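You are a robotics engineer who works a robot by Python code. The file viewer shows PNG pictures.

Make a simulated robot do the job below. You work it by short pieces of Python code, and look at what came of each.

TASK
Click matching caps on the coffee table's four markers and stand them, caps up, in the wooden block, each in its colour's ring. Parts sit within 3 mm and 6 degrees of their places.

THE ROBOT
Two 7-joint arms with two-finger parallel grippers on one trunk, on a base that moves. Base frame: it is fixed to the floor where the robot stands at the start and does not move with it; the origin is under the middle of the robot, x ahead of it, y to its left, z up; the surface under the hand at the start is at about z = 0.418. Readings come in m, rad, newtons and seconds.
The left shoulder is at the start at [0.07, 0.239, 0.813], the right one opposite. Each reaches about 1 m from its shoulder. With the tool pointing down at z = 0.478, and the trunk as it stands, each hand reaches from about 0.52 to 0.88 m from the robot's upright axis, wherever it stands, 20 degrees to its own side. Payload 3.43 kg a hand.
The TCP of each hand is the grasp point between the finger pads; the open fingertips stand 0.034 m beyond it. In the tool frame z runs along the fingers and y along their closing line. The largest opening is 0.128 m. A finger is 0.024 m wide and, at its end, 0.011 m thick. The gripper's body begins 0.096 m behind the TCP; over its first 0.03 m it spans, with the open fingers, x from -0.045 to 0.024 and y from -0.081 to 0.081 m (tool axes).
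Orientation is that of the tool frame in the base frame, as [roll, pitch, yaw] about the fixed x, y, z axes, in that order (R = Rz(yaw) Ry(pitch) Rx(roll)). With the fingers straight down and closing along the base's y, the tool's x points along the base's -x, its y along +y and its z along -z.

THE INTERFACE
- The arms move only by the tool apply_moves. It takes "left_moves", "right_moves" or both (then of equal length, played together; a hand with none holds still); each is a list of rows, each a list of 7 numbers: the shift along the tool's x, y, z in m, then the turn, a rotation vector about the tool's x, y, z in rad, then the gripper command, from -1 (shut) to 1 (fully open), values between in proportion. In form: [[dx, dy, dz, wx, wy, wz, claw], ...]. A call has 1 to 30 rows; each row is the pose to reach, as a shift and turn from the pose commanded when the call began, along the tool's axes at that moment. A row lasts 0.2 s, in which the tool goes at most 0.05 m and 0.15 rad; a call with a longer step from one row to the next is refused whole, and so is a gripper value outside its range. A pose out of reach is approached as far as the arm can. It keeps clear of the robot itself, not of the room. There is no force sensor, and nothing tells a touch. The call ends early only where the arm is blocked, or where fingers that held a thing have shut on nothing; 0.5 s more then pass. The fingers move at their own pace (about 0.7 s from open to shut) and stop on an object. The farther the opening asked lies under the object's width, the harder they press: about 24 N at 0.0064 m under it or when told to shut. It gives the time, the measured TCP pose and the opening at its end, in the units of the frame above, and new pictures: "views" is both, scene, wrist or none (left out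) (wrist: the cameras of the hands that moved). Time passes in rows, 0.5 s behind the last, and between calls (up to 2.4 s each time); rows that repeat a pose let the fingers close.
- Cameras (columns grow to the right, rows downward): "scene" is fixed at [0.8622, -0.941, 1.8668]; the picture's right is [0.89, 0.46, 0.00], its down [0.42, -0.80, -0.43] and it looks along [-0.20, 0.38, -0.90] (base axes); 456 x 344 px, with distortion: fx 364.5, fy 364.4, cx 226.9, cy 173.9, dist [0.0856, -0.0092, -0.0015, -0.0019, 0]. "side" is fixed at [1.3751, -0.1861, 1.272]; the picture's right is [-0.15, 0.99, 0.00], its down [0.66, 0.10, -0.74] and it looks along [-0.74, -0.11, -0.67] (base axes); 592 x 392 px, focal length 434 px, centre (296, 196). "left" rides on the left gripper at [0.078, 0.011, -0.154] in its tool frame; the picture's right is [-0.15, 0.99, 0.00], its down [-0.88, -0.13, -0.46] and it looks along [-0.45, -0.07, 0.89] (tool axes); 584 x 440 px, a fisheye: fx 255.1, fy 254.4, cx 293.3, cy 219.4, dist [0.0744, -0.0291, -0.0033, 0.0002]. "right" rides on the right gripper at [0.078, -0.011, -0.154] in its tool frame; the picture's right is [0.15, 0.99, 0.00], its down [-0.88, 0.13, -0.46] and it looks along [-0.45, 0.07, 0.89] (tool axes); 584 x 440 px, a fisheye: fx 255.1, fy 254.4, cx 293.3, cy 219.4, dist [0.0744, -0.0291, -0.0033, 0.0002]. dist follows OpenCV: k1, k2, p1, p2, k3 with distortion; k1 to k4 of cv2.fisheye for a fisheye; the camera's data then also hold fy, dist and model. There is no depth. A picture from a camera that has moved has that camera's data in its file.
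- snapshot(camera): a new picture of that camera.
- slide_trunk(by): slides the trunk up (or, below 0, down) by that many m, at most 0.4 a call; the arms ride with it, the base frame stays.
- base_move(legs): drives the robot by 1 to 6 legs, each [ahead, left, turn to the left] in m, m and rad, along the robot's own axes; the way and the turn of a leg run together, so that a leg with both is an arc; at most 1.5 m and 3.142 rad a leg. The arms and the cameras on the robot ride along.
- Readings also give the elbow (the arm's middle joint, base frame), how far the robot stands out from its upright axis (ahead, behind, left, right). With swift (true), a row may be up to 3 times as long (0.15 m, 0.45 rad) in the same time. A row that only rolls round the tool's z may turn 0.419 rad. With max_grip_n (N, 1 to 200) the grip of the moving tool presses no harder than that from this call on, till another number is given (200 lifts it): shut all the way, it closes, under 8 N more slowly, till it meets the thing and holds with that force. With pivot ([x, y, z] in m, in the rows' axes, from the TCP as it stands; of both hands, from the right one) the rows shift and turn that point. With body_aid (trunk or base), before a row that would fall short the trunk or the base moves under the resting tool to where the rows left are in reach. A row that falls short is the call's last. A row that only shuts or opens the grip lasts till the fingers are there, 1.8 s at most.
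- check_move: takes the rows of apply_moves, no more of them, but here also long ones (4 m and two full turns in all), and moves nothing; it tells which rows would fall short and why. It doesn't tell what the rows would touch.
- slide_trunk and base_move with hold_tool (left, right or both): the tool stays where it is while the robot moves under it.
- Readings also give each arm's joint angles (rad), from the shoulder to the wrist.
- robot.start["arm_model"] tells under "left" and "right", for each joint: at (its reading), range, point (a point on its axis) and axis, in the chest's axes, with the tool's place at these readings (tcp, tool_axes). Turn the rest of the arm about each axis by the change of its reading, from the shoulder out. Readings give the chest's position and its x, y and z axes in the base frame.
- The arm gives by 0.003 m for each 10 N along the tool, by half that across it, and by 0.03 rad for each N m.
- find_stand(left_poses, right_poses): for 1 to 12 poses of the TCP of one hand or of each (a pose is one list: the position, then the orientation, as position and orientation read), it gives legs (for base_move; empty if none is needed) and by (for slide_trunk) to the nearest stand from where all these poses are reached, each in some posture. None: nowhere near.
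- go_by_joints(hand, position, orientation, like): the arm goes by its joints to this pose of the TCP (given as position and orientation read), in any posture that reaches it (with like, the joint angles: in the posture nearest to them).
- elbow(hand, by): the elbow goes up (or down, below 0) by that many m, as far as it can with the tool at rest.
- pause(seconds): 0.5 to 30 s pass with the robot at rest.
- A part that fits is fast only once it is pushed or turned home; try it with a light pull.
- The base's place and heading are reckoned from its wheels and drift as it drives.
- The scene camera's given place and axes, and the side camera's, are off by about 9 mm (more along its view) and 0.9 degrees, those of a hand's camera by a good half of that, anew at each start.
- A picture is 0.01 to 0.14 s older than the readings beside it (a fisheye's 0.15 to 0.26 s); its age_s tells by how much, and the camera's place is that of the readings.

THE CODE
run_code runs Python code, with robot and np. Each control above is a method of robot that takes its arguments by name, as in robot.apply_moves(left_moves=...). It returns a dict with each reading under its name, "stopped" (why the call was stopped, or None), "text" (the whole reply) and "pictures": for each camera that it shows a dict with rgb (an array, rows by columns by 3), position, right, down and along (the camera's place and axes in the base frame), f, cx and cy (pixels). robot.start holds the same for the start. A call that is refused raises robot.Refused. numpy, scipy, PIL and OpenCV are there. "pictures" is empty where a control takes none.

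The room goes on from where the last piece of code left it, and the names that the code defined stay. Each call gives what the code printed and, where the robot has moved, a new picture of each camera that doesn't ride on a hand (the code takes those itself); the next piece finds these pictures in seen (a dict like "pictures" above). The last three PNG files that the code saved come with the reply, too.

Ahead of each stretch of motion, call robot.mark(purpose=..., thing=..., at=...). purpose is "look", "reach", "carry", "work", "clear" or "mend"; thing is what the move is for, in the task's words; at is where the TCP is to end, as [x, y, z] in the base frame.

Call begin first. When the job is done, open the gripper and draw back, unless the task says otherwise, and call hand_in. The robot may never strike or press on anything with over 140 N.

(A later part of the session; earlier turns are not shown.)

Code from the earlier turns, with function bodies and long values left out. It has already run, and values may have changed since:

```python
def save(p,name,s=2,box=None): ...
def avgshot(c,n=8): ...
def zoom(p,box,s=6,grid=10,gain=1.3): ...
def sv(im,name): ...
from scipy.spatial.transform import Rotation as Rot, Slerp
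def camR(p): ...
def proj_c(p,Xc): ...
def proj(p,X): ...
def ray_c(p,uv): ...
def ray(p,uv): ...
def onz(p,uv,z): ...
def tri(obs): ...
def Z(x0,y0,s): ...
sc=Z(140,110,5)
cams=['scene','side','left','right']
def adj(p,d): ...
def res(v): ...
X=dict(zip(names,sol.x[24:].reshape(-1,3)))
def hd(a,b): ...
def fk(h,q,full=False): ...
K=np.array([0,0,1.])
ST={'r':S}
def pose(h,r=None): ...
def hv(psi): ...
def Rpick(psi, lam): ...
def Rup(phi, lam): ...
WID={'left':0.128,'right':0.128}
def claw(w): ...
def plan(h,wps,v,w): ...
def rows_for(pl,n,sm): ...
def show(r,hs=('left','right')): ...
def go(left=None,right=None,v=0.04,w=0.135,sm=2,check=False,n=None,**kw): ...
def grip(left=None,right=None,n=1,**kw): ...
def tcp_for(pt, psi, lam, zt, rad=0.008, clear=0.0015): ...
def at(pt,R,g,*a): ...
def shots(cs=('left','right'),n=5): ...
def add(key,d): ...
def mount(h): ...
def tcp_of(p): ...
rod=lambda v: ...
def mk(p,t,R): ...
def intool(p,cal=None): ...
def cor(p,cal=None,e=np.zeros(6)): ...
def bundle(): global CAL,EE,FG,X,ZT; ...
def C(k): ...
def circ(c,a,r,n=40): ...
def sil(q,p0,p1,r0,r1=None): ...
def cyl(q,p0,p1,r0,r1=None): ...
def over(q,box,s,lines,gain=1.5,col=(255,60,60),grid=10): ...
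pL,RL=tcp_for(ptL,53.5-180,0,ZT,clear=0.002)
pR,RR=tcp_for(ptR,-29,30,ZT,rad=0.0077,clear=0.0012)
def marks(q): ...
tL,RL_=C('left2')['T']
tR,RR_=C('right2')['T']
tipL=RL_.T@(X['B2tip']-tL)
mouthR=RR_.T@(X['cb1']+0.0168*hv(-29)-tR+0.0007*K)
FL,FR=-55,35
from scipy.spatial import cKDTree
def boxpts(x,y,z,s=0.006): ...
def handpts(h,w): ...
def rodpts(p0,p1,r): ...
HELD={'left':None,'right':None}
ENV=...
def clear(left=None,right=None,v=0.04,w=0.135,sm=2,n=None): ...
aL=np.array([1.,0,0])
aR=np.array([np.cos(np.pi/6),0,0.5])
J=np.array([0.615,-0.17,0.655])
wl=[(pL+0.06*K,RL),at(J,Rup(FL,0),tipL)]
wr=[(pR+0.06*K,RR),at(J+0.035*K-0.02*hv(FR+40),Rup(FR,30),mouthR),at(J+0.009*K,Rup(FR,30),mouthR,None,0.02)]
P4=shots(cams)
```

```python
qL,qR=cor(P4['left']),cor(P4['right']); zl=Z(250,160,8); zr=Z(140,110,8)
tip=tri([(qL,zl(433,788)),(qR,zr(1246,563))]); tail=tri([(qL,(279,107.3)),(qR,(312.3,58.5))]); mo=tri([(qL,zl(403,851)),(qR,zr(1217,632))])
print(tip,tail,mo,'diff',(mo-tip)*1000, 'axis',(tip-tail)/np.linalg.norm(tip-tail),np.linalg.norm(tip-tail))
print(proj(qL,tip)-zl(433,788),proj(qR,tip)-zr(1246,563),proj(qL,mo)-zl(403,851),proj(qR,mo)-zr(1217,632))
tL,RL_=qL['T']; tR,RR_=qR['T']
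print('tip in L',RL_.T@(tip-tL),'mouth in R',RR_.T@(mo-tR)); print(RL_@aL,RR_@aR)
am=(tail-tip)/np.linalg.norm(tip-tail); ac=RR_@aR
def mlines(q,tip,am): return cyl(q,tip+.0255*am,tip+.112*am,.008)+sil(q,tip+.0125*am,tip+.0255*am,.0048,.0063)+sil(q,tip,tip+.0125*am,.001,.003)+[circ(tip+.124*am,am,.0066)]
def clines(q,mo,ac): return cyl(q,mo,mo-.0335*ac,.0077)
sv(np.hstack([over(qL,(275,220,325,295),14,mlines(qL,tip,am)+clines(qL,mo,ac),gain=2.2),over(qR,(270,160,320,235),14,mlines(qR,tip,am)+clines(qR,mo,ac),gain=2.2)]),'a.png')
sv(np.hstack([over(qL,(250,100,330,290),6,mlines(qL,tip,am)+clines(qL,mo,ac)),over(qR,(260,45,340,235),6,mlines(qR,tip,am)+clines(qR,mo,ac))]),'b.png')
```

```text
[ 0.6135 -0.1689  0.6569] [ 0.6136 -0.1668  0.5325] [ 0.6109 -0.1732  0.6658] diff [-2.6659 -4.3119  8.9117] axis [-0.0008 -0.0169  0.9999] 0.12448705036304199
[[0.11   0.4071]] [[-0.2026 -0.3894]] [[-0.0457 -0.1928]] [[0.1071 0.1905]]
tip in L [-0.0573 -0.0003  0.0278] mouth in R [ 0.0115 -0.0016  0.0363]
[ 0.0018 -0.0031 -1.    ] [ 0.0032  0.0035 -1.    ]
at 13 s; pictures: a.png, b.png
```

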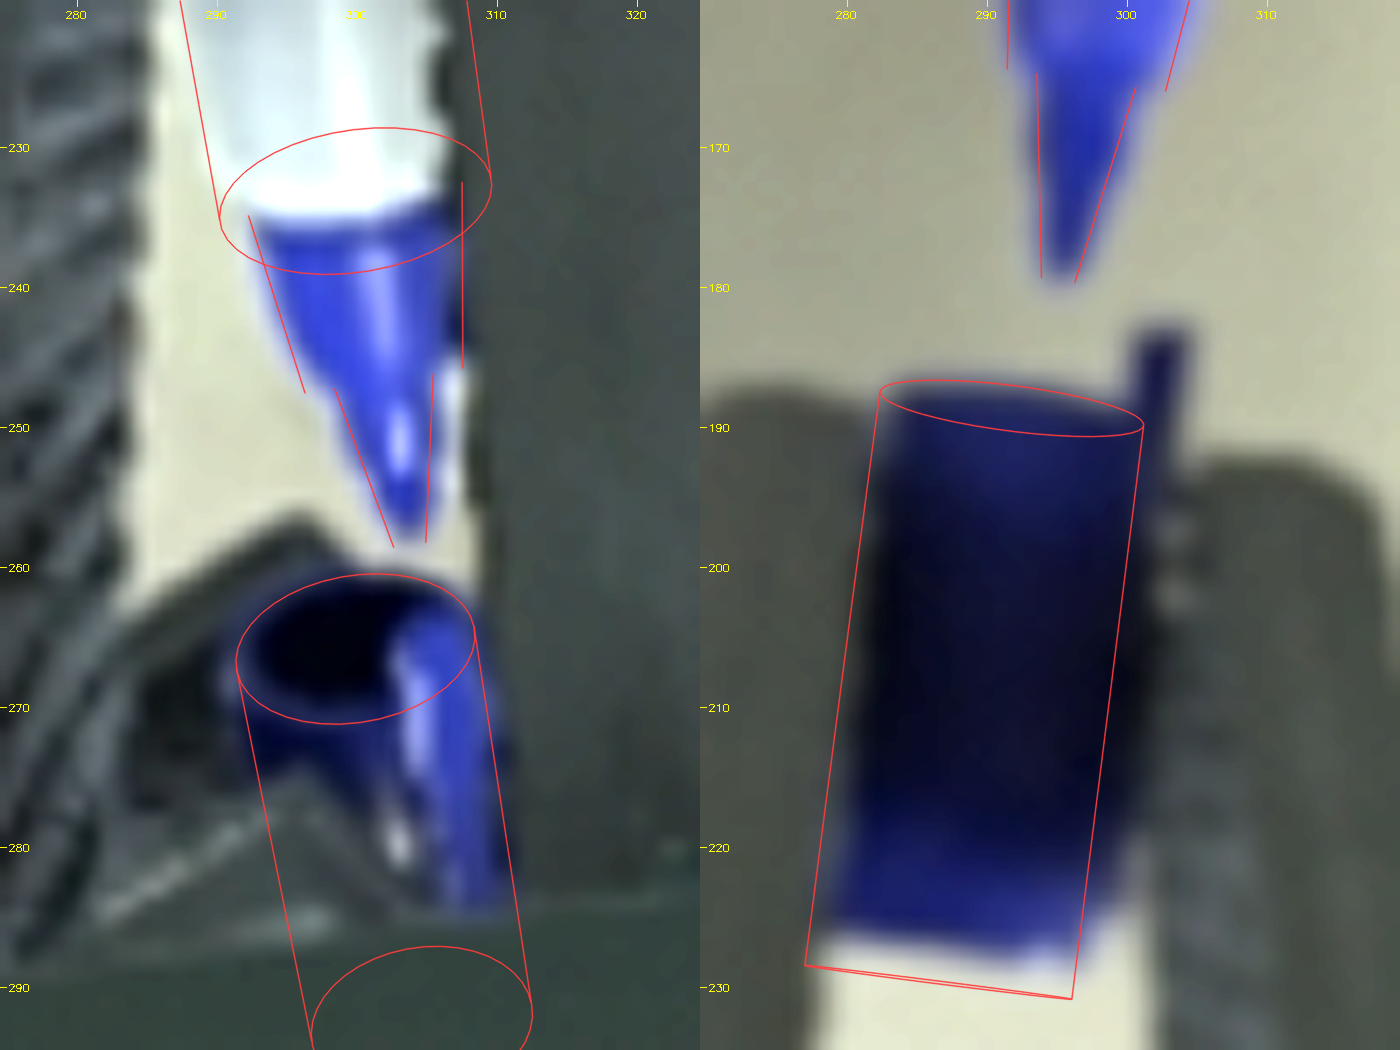

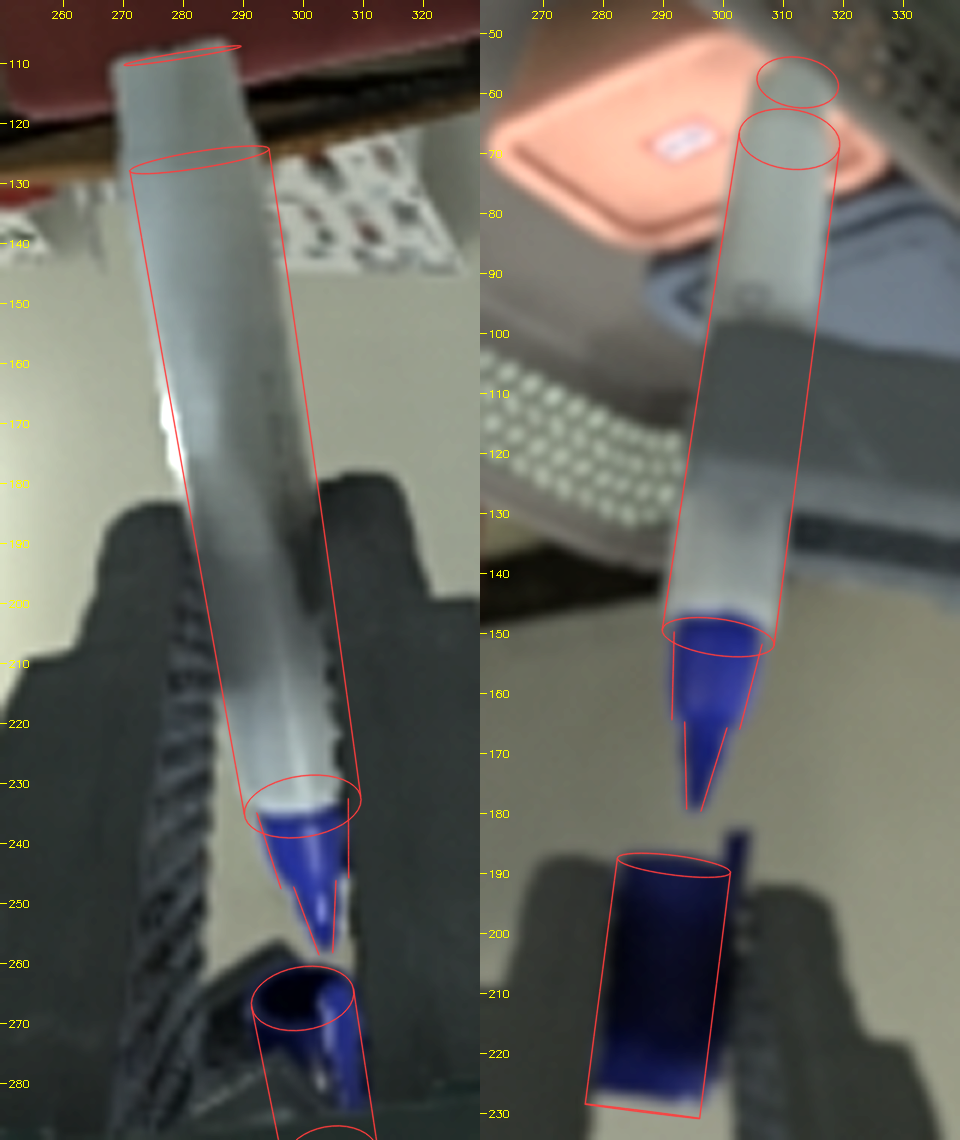

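```python
def flines(T,w):
    t,R=T; o=[]
    for s in(1,-1):
        for y in (w/2+0.0005,w/2+0.0115):
            o.append(np.array([[.012,s*y,0],[.012,s*y,.034],[-.012,s*y,.034],[-.012,s*y,0]])@R.T+t)
    return o
def gam(p,g=0.6):
    q=dict(p); q['rgb']=(255*(p['rgbf']/255)**g).astype(np.uint8); return q
P4b=shots(n=16); qL=cor(P4b['left']); qR=cor(P4b['right'])
sv(np.hstack([over(gam(qL),(275,245,325,295),16,flines(qR['T'],0.0175),gain=1.5),over(gam(qL),(275,245,325,295),16,[],gain=1.6)]),'a.png')
sv(over(gam(qR),(275,45,365,155),9,flines(qL['T'],0.015),gain=1.2),'b.png')
qs=cor(P4['side'])
sv(np.hstack([over(qs,(335,150,380,230),12,flines(qR['T'],0.0175)+mlines(qs,tip,am)+clines(qs,mo,ac),gain=2),over(qs,(335,150,380,230),12,[],gain=2)]),'c.png')
```

```text
at 13 s; pictures: a.png, b.png, c.png
```

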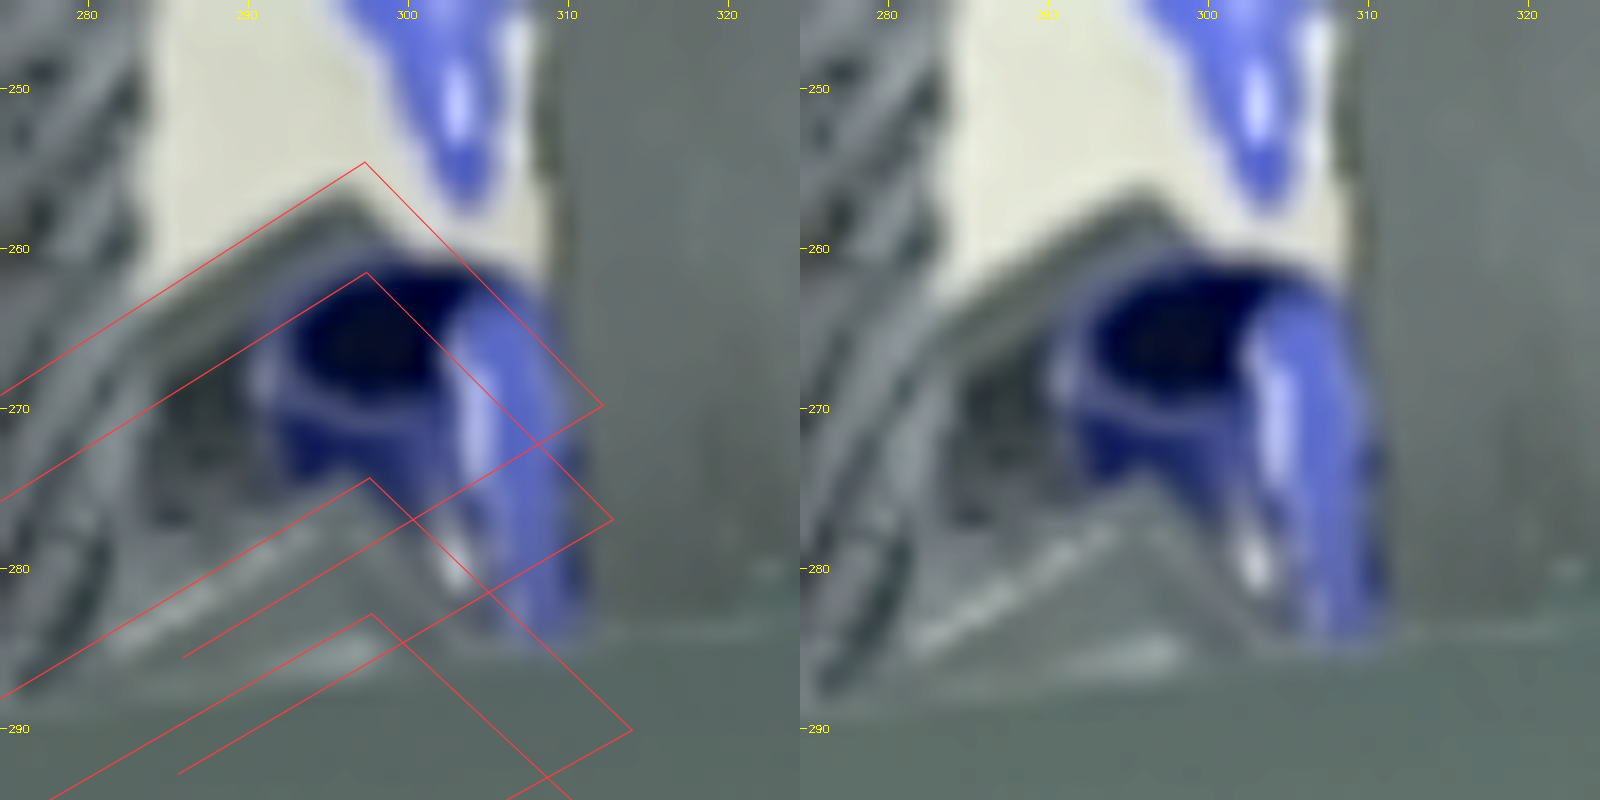

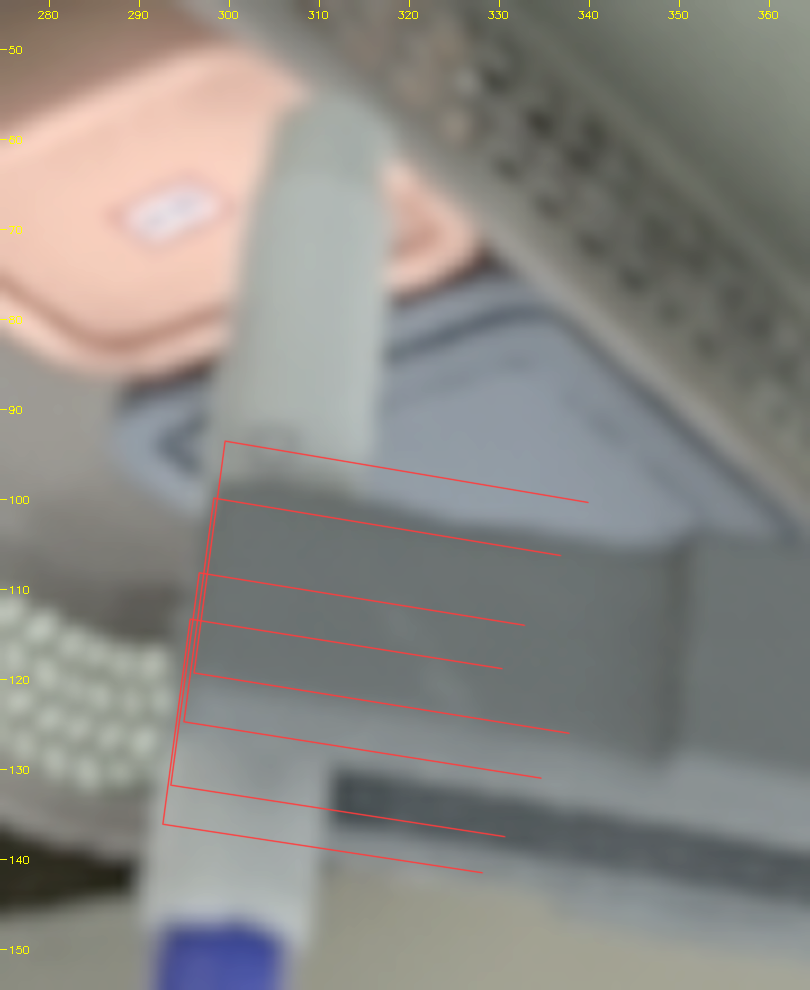

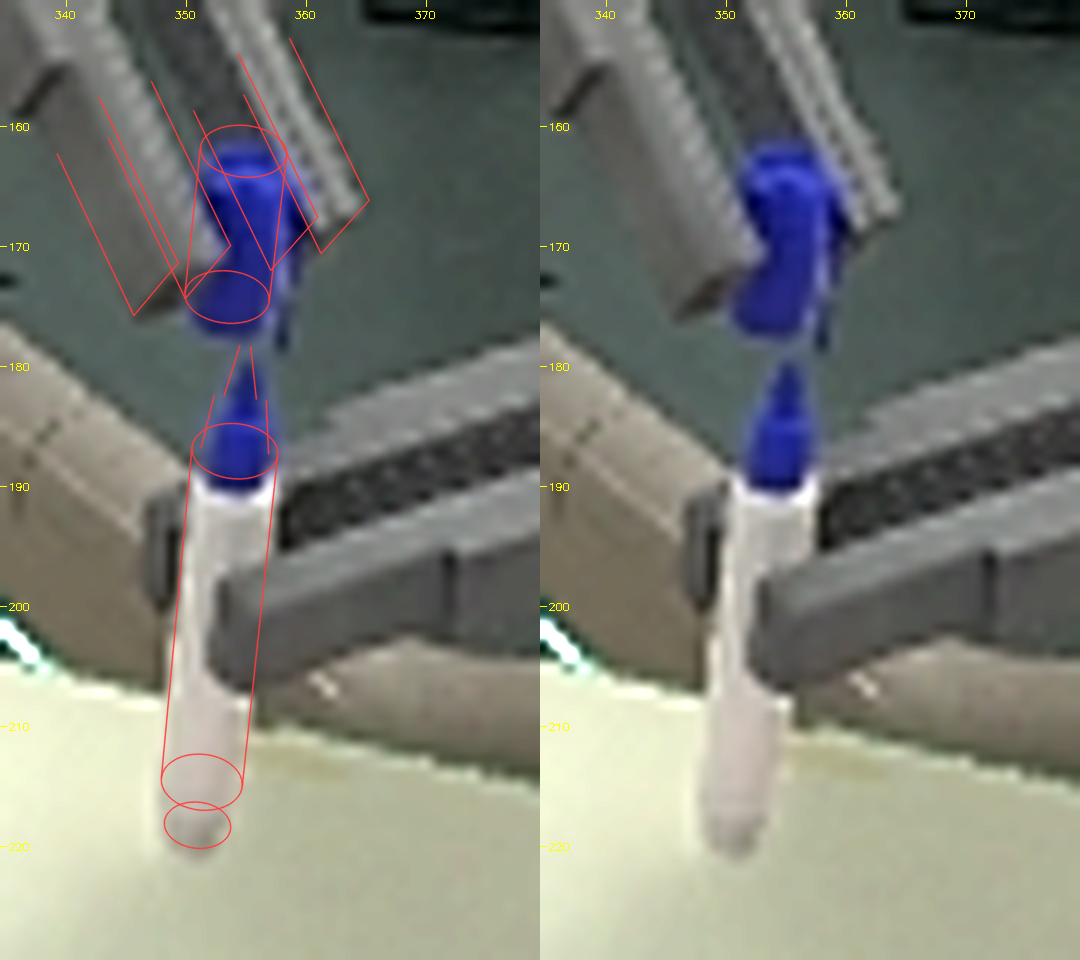

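```python
def rel(h,ds,rv=None,w=None):
    t,R=pose(h); R2=R if rv is None else rod(rv)@R
    return [(t+np.array(d),R2,w) for d in ds]
def steps(h,ds,rv=None,**kw):
    t,R=pose(h); rv=np.zeros(3) if rv is None else R.T@np.array(rv)
    r=robot.apply_moves(**{h+'_moves':[[float(x) for x in np.r_[R.T@np.array(d),rv,claw(WID[h])]] for d in ds]},**kw); 
    old=ST['r']; ST['r']=r
    for k in('left','right'): print(k,'moved',(pose(k)[0]-pose(k,old)[0])*1000,'rot',np.degrees(Rot.from_matrix(pose(k)[1]@pose(k,old)[1].T).as_rotvec()),'w',r[k+'_grip_width'])
    print('t',r['time'],r['stopped']); return r
def mark(p,thing,a): robot.mark(purpose=p,thing=thing,at=[round(float(x),4) for x in a])
d=np.array([0.0028,0.0046,0])
mark('work','blue cap onto the blue marker',pose('right')[0]+d-0.019*K)
r=steps('right',[0.6*d-0.003*K,d-0.008*K,d-0.014*K,d-0.019*K])
P5=shots(n=8); qL,qR=cor(P5['left']),cor(P5['right'])
sv(np.hstack([over(gam(qL),(275,220,325,295),14,[],gain=1.4),over(gam(qR),(270,160,320,235),14,[],gain=1.4)]),'a.png')
```

```text
left moved [ 0.3  0.2 -0.2] rot [-0.0317  0.0555  0.1718] w 0.015
right moved [  2.    4.7 -18.6] rot [0. 0. 0.] w 0.0175
t 14.6 None
at 15 s; pictures: scene, side, a.png
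```

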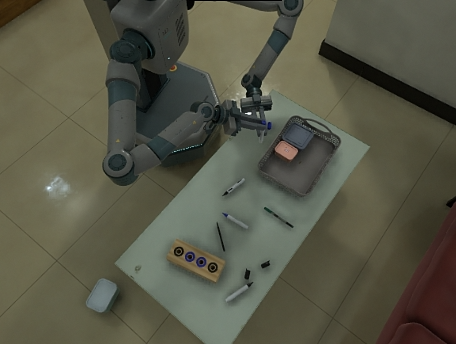

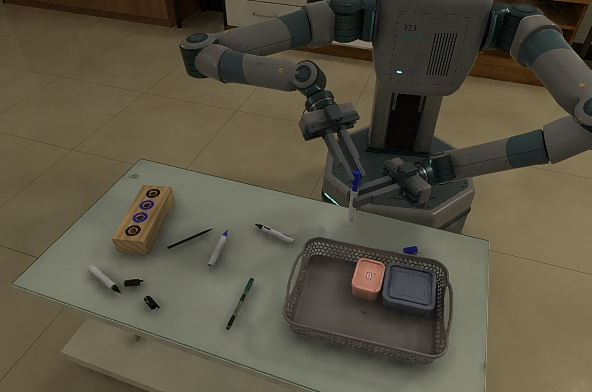

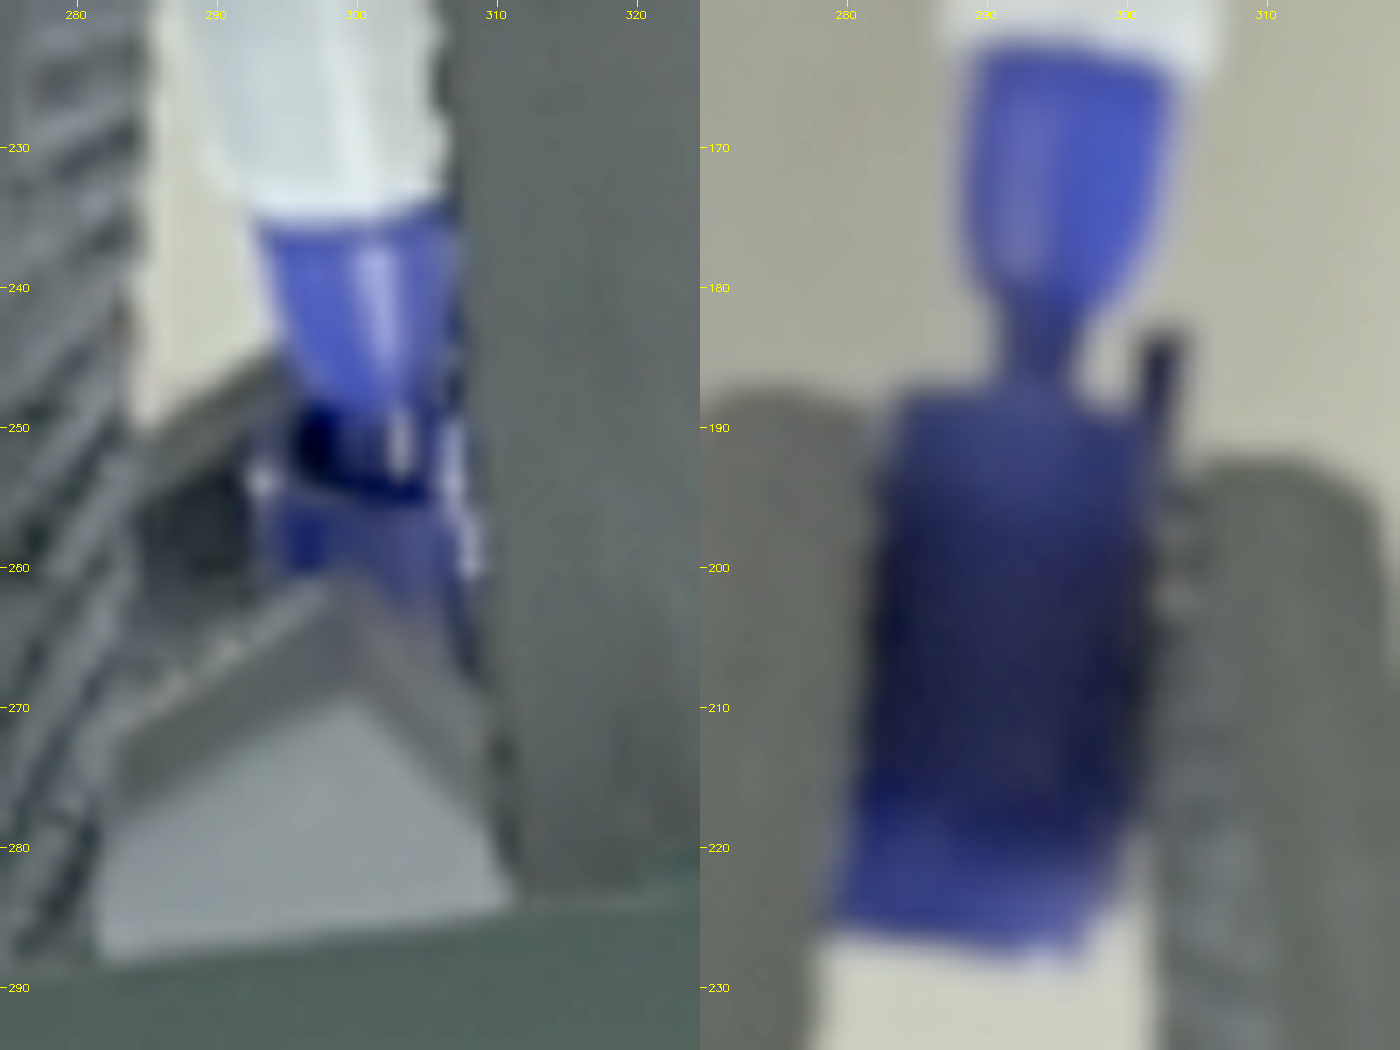

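```python
d=0.0016*hv(FR+90)+0.0004*hv(FL+90)
mark('work','blue cap onto the blue marker',pose('right')[0]+d-0.021*K)
r=steps('right',[d-0.002*K,d-0.006*K,d-0.010*K,d-0.014*K,d-0.018*K,d-0.021*K])
def matepic(n=8):
    global qL,qR,PM
    PM=shots(n=n); qL,qR=cor(PM['left']),cor(PM['right'])
    sv(np.hstack([over(gam(qL),(275,205,325,280),14,[],gain=1.4),over(gam(qR),(270,160,320,235),14,[],gain=1.4)]),'a.png')
matepic()
```

```text
left moved [ 0.   0.2 -1.8] rot [ 0.3034 -0.0454 -0.057 ] w 0.015
right moved [  1.4   1.4 -20.2] rot [-0.1132 -0.2906 -0.3428] w 0.0175
t 16.2 None
at 16 s; pictures: scene, side, a.png
```

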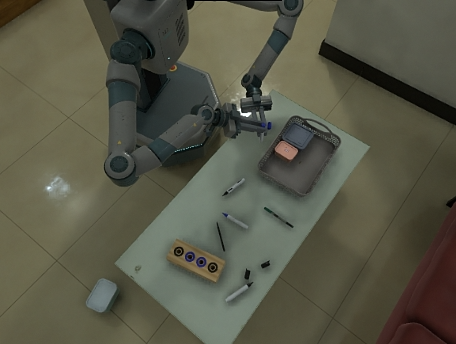

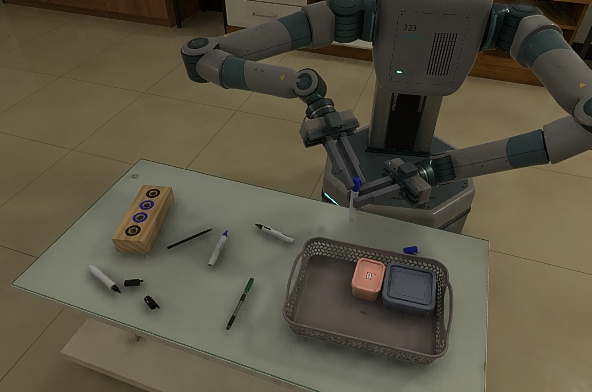

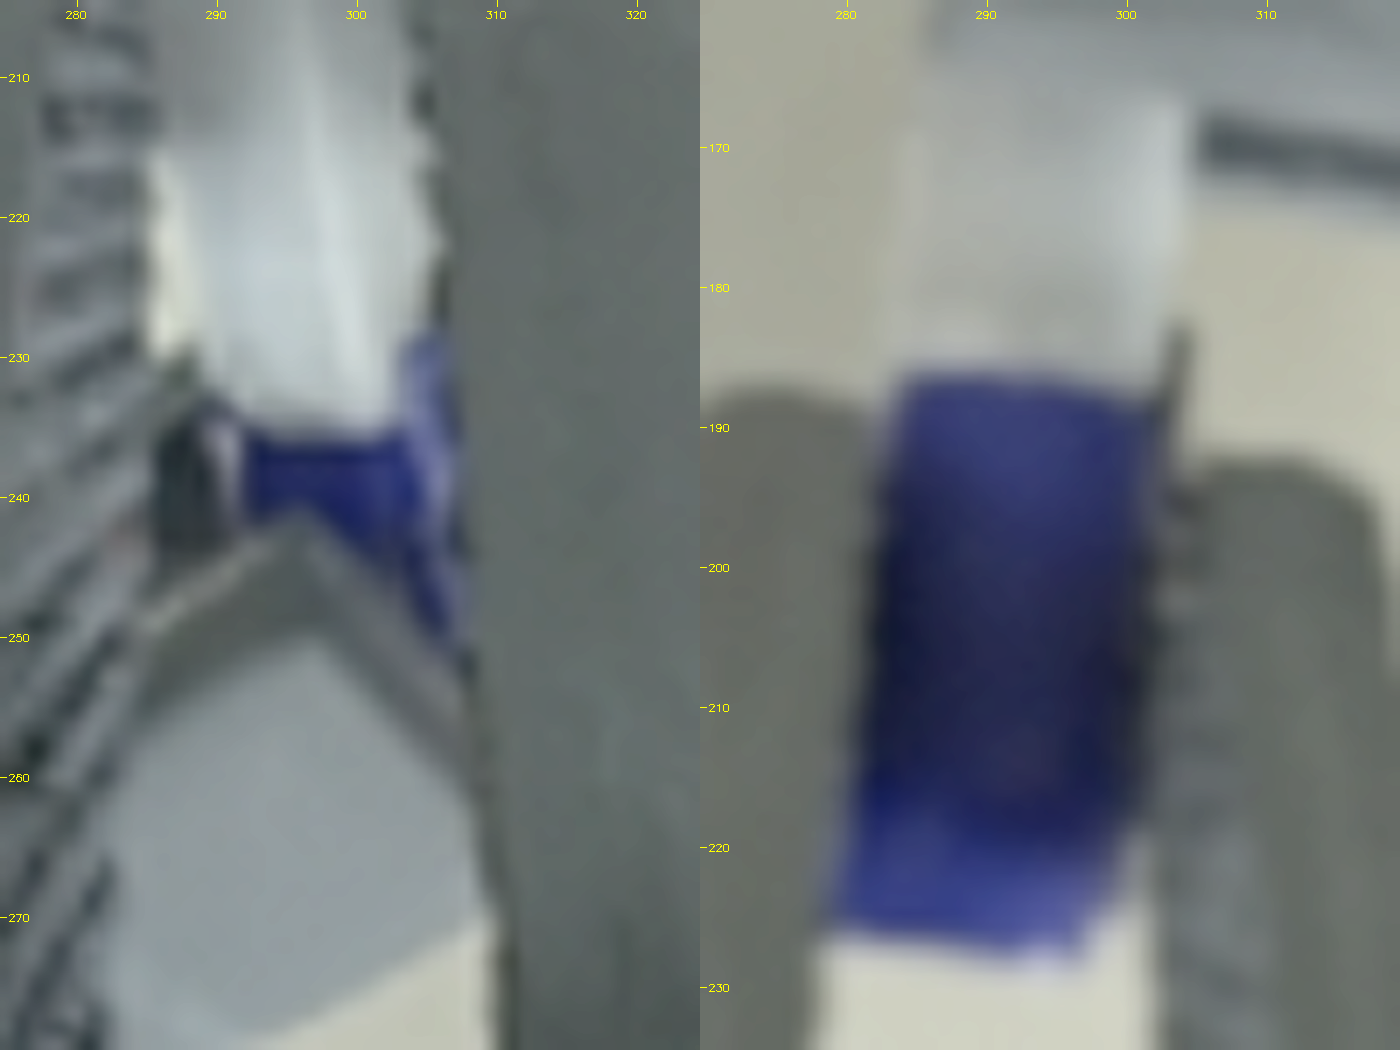

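```python
PMa=PM
mark('work','press the blue cap home',pose('right')[0]-0.003*K)
r=steps('right',[-0.003*K,-0.006*K])
matepic()
```

```text
left moved [ 1.3 -0.3 -3. ] rot [ 0.3395  0.4728 -0.0098] w 0.015
right moved [-1.   0.8 -3.1] rot [ 0.2447 -0.248   0.0999] w 0.0175
t 16.8 None
at 17 s; pictures: scene, side, a.png
```

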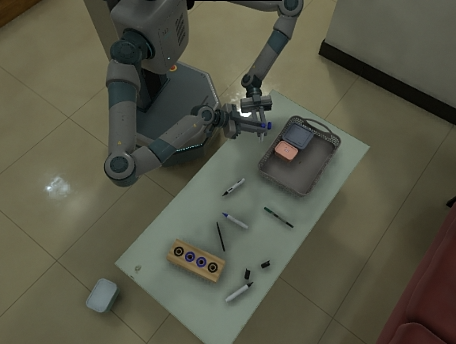

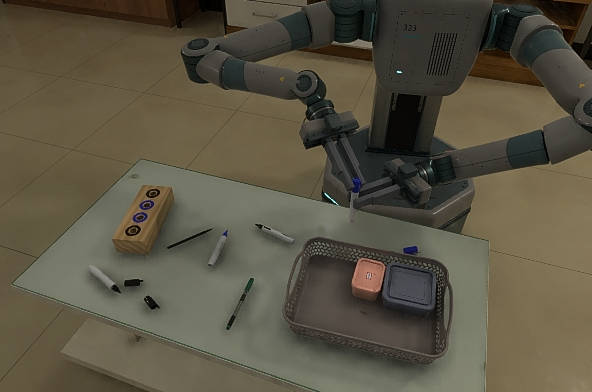

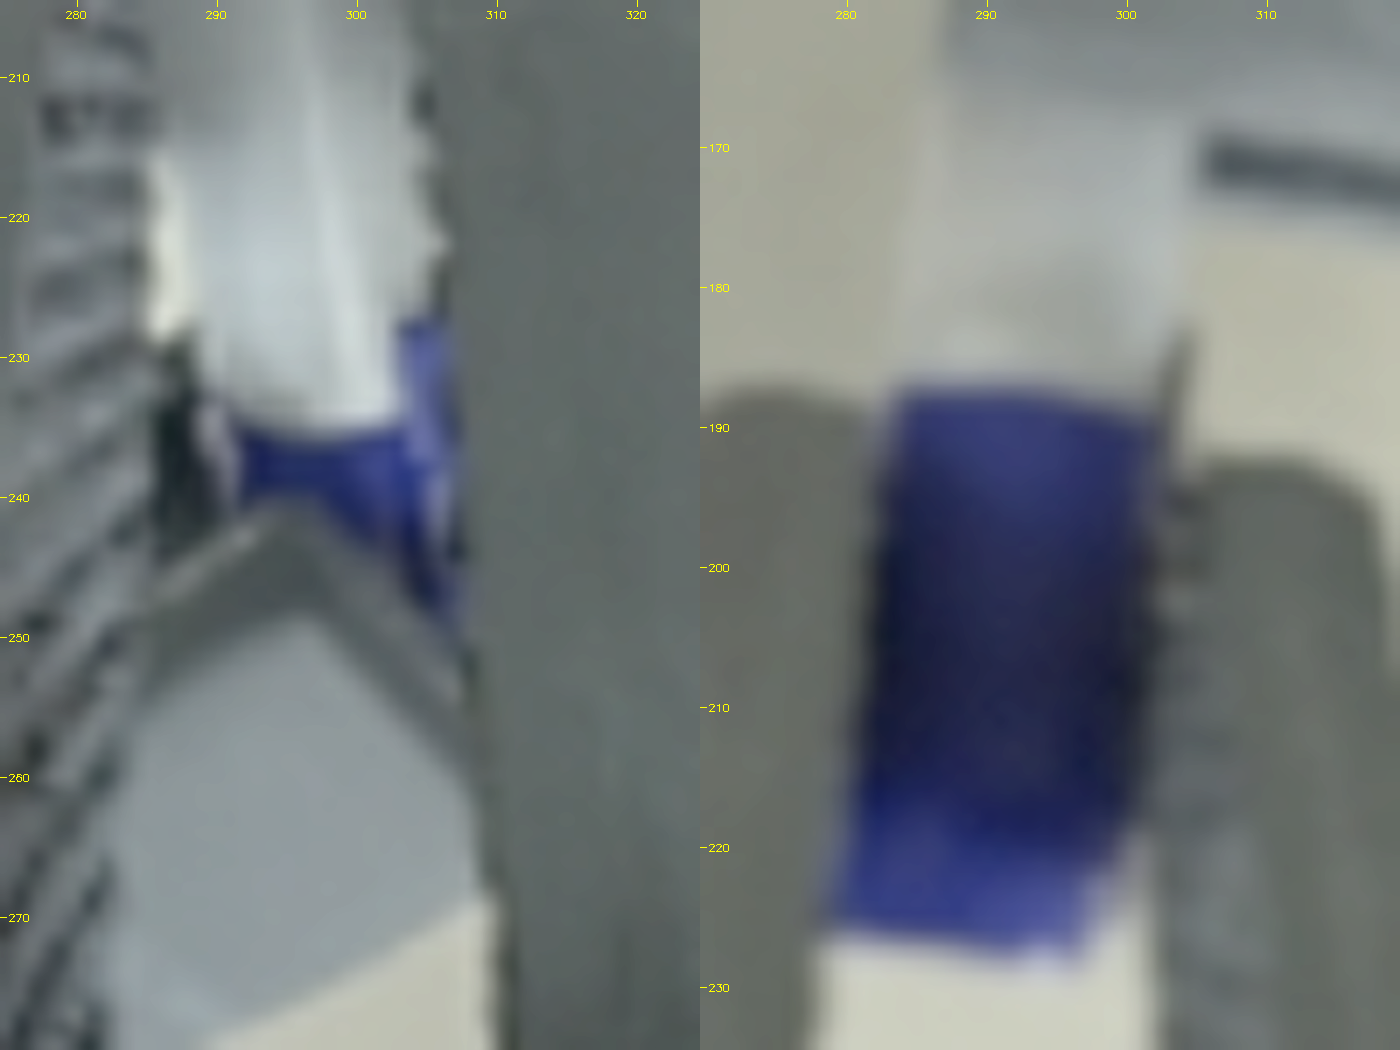

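```python
PMb=PM
mark('work','light pull on the blue cap',pose('right')[0]+0.005*K)
r=steps('right',[0.005*K,0.010*K])
matepic()
```

```text
left moved [-1.  -0.3  5.8] rot [-0.7683 -0.4003 -0.0459] w 0.015
right moved [ 0.2 -1.1  5.4] rot [-0.4726  0.2257 -0.048 ] w 0.0175
t 17.7 None
at 18 s; pictures: scene, side, a.png
```

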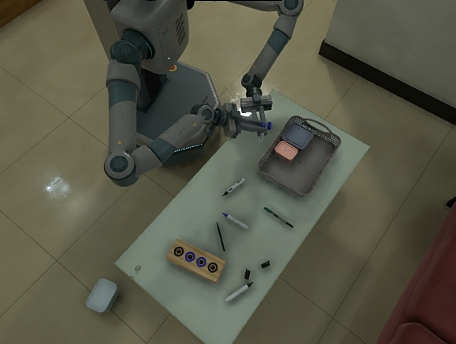

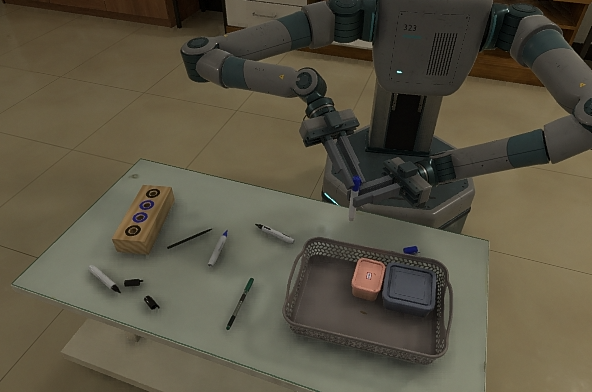

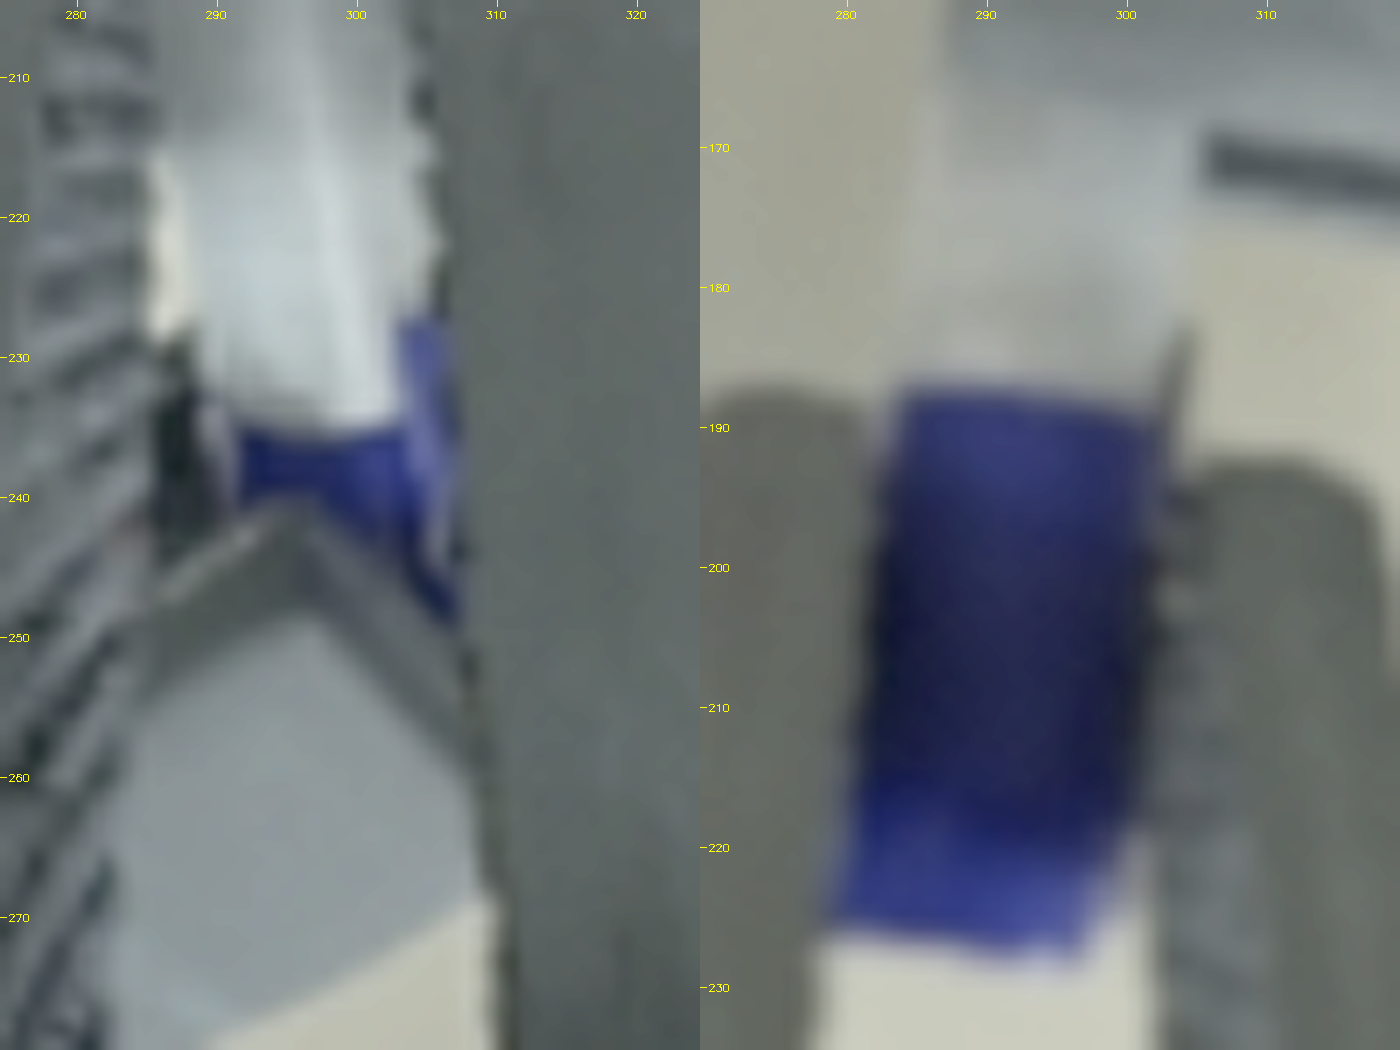

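```python
mark('clear','let go of the capped blue marker (left hand)',pose('left')[0])
r=grip(left=0.045)
P6=shots(cams,n=8); qL,qR=cor(P6['left']),cor(P6['right'])
sv(np.hstack([over(qL,(250,95,330,275),7,[]),over(qR,(260,60,340,240),7,[])]),'b.png')
```

```text
t 18.6 stopped None chest [0.0024, -0.0015, 0.8123]
  left [0.5982, -0.1452, 0.6003] [-0.537, 1.566, -1.494] w 0.0449 q [1.536, 0.283, -2.162, 1.969, -0.745, -0.948, 2.255] elb [0.4885, 0.3346, 0.7802]
  right [0.5911, -0.1789, 0.6558] [3.14, 1.051, -2.527] w 0.0175 q [1.295, 1.101, -1.363, 2.372, 0.689, -0.845, 0.922] elb [0.2875, -0.609, 0.7602]
at 19 s; pictures: scene, side, b.png
```

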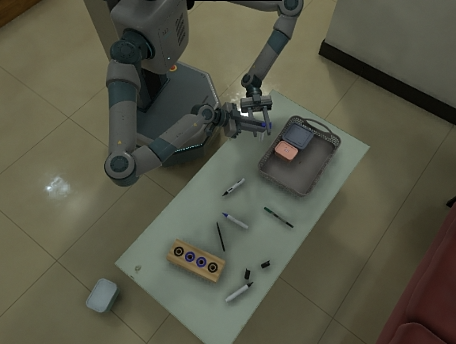

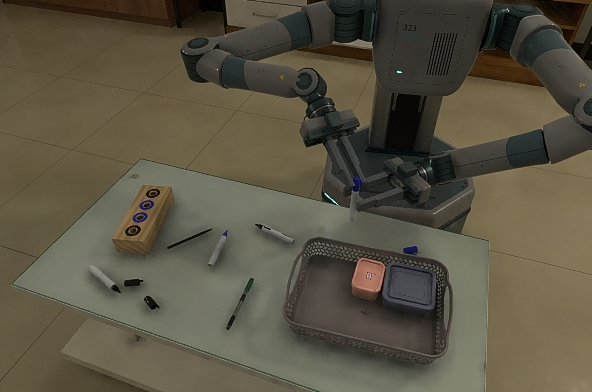

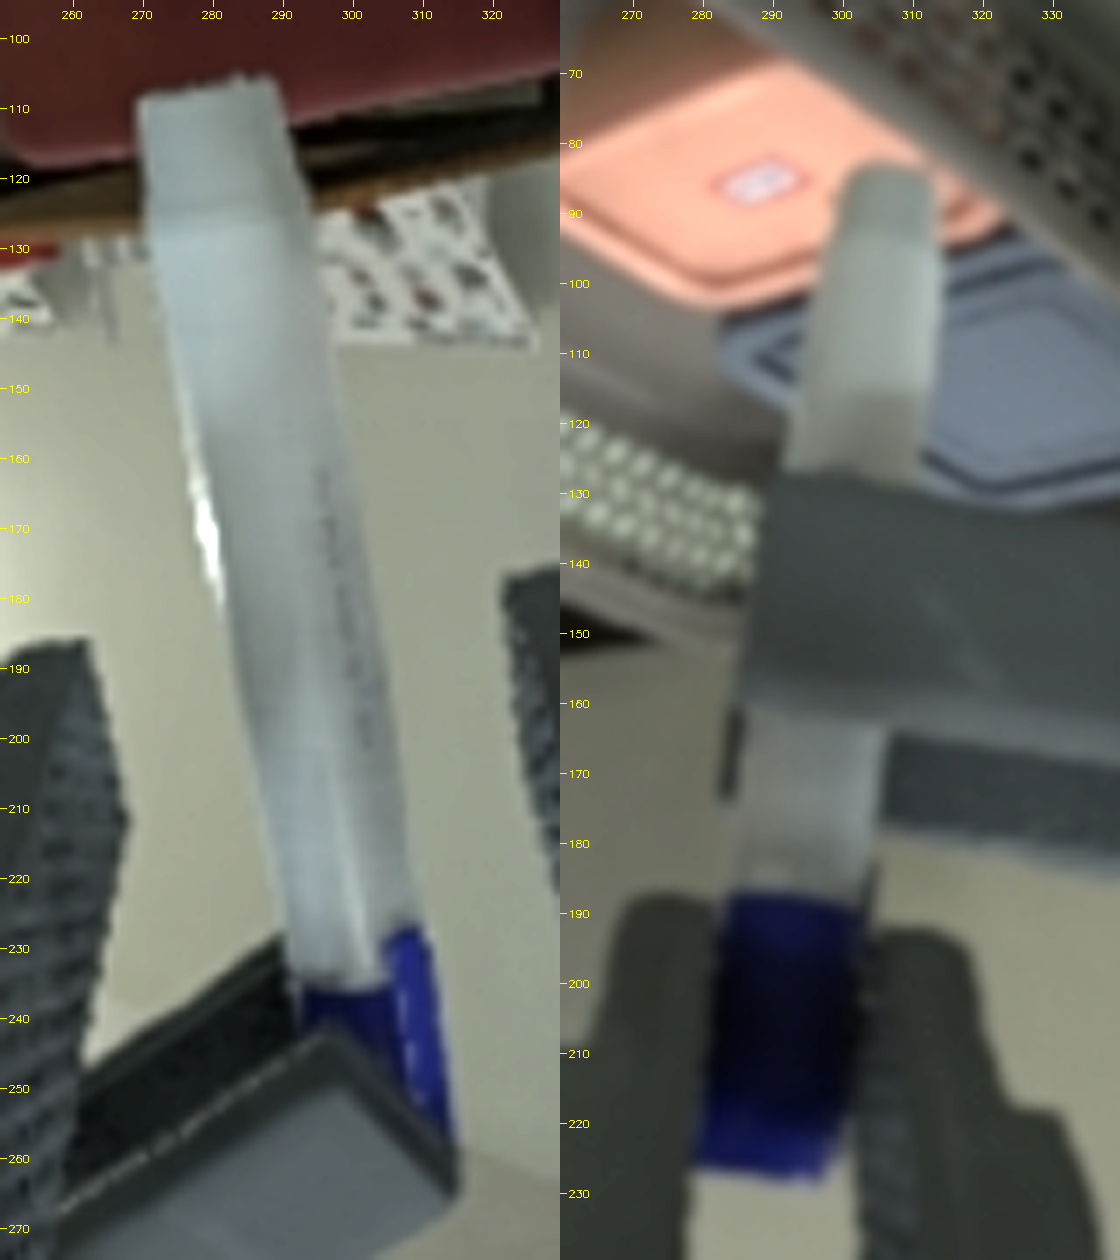

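```python
tail=tri([(qL,(279.1,106.9)),(qR,(306.7,86.0))]); sh=tri([(qL,(300.2,232.4)),(qR,(292.6,188.4))])
tR,RR_=qR['T']; print(tail,sh,(sh-tail)/np.linalg.norm(sh-tail),np.linalg.norm(sh-tail))
print('finger corner model',proj(qL,tR+RR_@np.array([.0116,.0092,.034])),'seen (296.6,241.6)')
print(RR_.T@(tail-tR),RR_.T@(sh-tR),proj(qR,tail))
tailR=RR_.T@(tail+0.001*hv(FR)-tR); axR=RR_.T@(tail-sh); axR/=np.linalg.norm(axR); print(axR)
def upright(phi,lam,ax):
    R=Rup(phi,lam); a=R@ax; v=np.cross(a,-K); return rod(v)@R
H3=np.r_[X['h3'][:2],0.467]; RI=upright(-40,30,axR)
HELD['left']=None; HELD['right']=rodpts(tailR,tailR-0.13*axR,.0085)
tl,Rl=pose('left'); tr_,Rr=pose('right')
ZT=0.4175
pL,RL=tcp_for(X['cb2']-0.003*hv(113),113,0,ZT,clear=0.0015)
wl=[(tl-0.035*hv(FL),Rl,0.045,0.012),(pL+0.065*K,RL,0.045)]
wr=[(tr_+0.02*hv(FL),Rr,None,0.012),at(H3+0.05*K+[0,0.04,0],RI,tailR),at(H3+0.012*K,RI,tailR,None,0.025)]
go(wl,wr,check=True); o=clear(wl,wr)
```

```text
[ 0.6125 -0.1649  0.5331] [ 0.6125 -0.1654  0.6293] [-0.0002 -0.0046  1.    ] 0.09623825391694353
finger corner model [[298.8411 239.3321]] seen (296.6,241.6)
[ 0.0951 -0.0003  0.0835] [ 0.0117 -0.0007  0.0355] [[306.8075  85.3498]]
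[0.8665 0.0042 0.4992]
18 rows: every row is in reach
left-basket [82, 83, 86, 89, 85, 75, 66, 56, 47, 39, 31, 23, 16, 10, 5, 2, 1, 2]
right-basket [38, 37, 36, 35, 34, 33, 58, 94, 133, 173, 214, 237, 253, 273, 289, 296, 299, 301]
right-block [390, 383, 371, 356, 338, 320, 298, 267, 227, 186, 147, 110, 76, 53, 43, 29, 16, 12]
hands [14, 18, 32, 67, 110, 155, 194, 225, 258, 294, 333, 361, 382, 393, 404, 415, 423, 426]
at 19 s; pictures: scene, side
```

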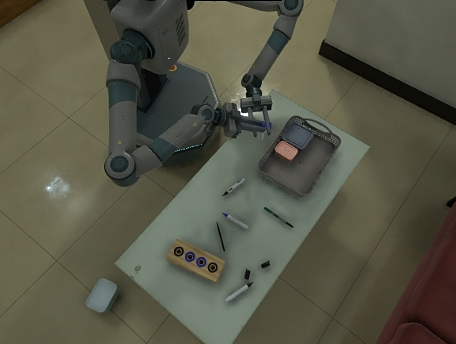

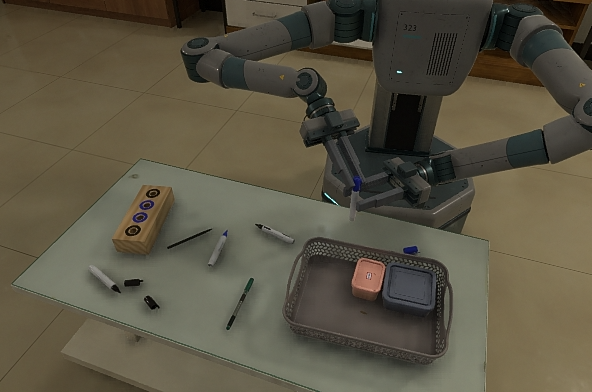

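```python
for z in (0.475,0.485,0.495):
    print(z,[onz(C('side0'),u,z)[:2] for u in [(320,237),(410,254.3),(432,259)]],[onz(C('left0'),u,z)[:2] for u in [(240,258),(340,255.5),(360,255)]],[onz(C('scene0'),u,z)[:2] for u in [sc(592,275),sc(755,42)]])
q=cor(P6['right'])
bl=[np.linspace([0.648,-0.25,0.485],[0.675,0.05,0.485],10)]
sv(over(C('left0'),(200,190,400,300),6,bl),'a.png'); sv(over(q,(140,0,440,180),4,bl),'b.png')
```

```text
0.475 [array([ 0.6324, -0.237 ]), array([ 0.6547, -0.0189]), array([0.6614, 0.0318])] [array([ 0.6349, -0.2041]), array([ 0.6591, -0.0104]), array([0.665 , 0.0292])] [array([ 0.6435, -0.2423]), array([0.6735, 0.0408])]
0.485 [array([ 0.6416, -0.2363]), array([ 0.6636, -0.021 ]), array([0.6702, 0.029 ])] [array([ 0.6281, -0.2004]), array([ 0.6518, -0.0115]), array([0.6575, 0.0271])] [array([ 0.645 , -0.2474]), array([0.6748, 0.0338])]
0.495 [array([ 0.6508, -0.2357]), array([ 0.6726, -0.0232]), array([0.6791, 0.0263])] [array([ 0.6214, -0.1967]), array([ 0.6444, -0.0127]), array([0.65 , 0.025])] [array([ 0.6466, -0.2524]), array([0.6762, 0.0267])]
at 19 s; pictures: a.png, b.png
```

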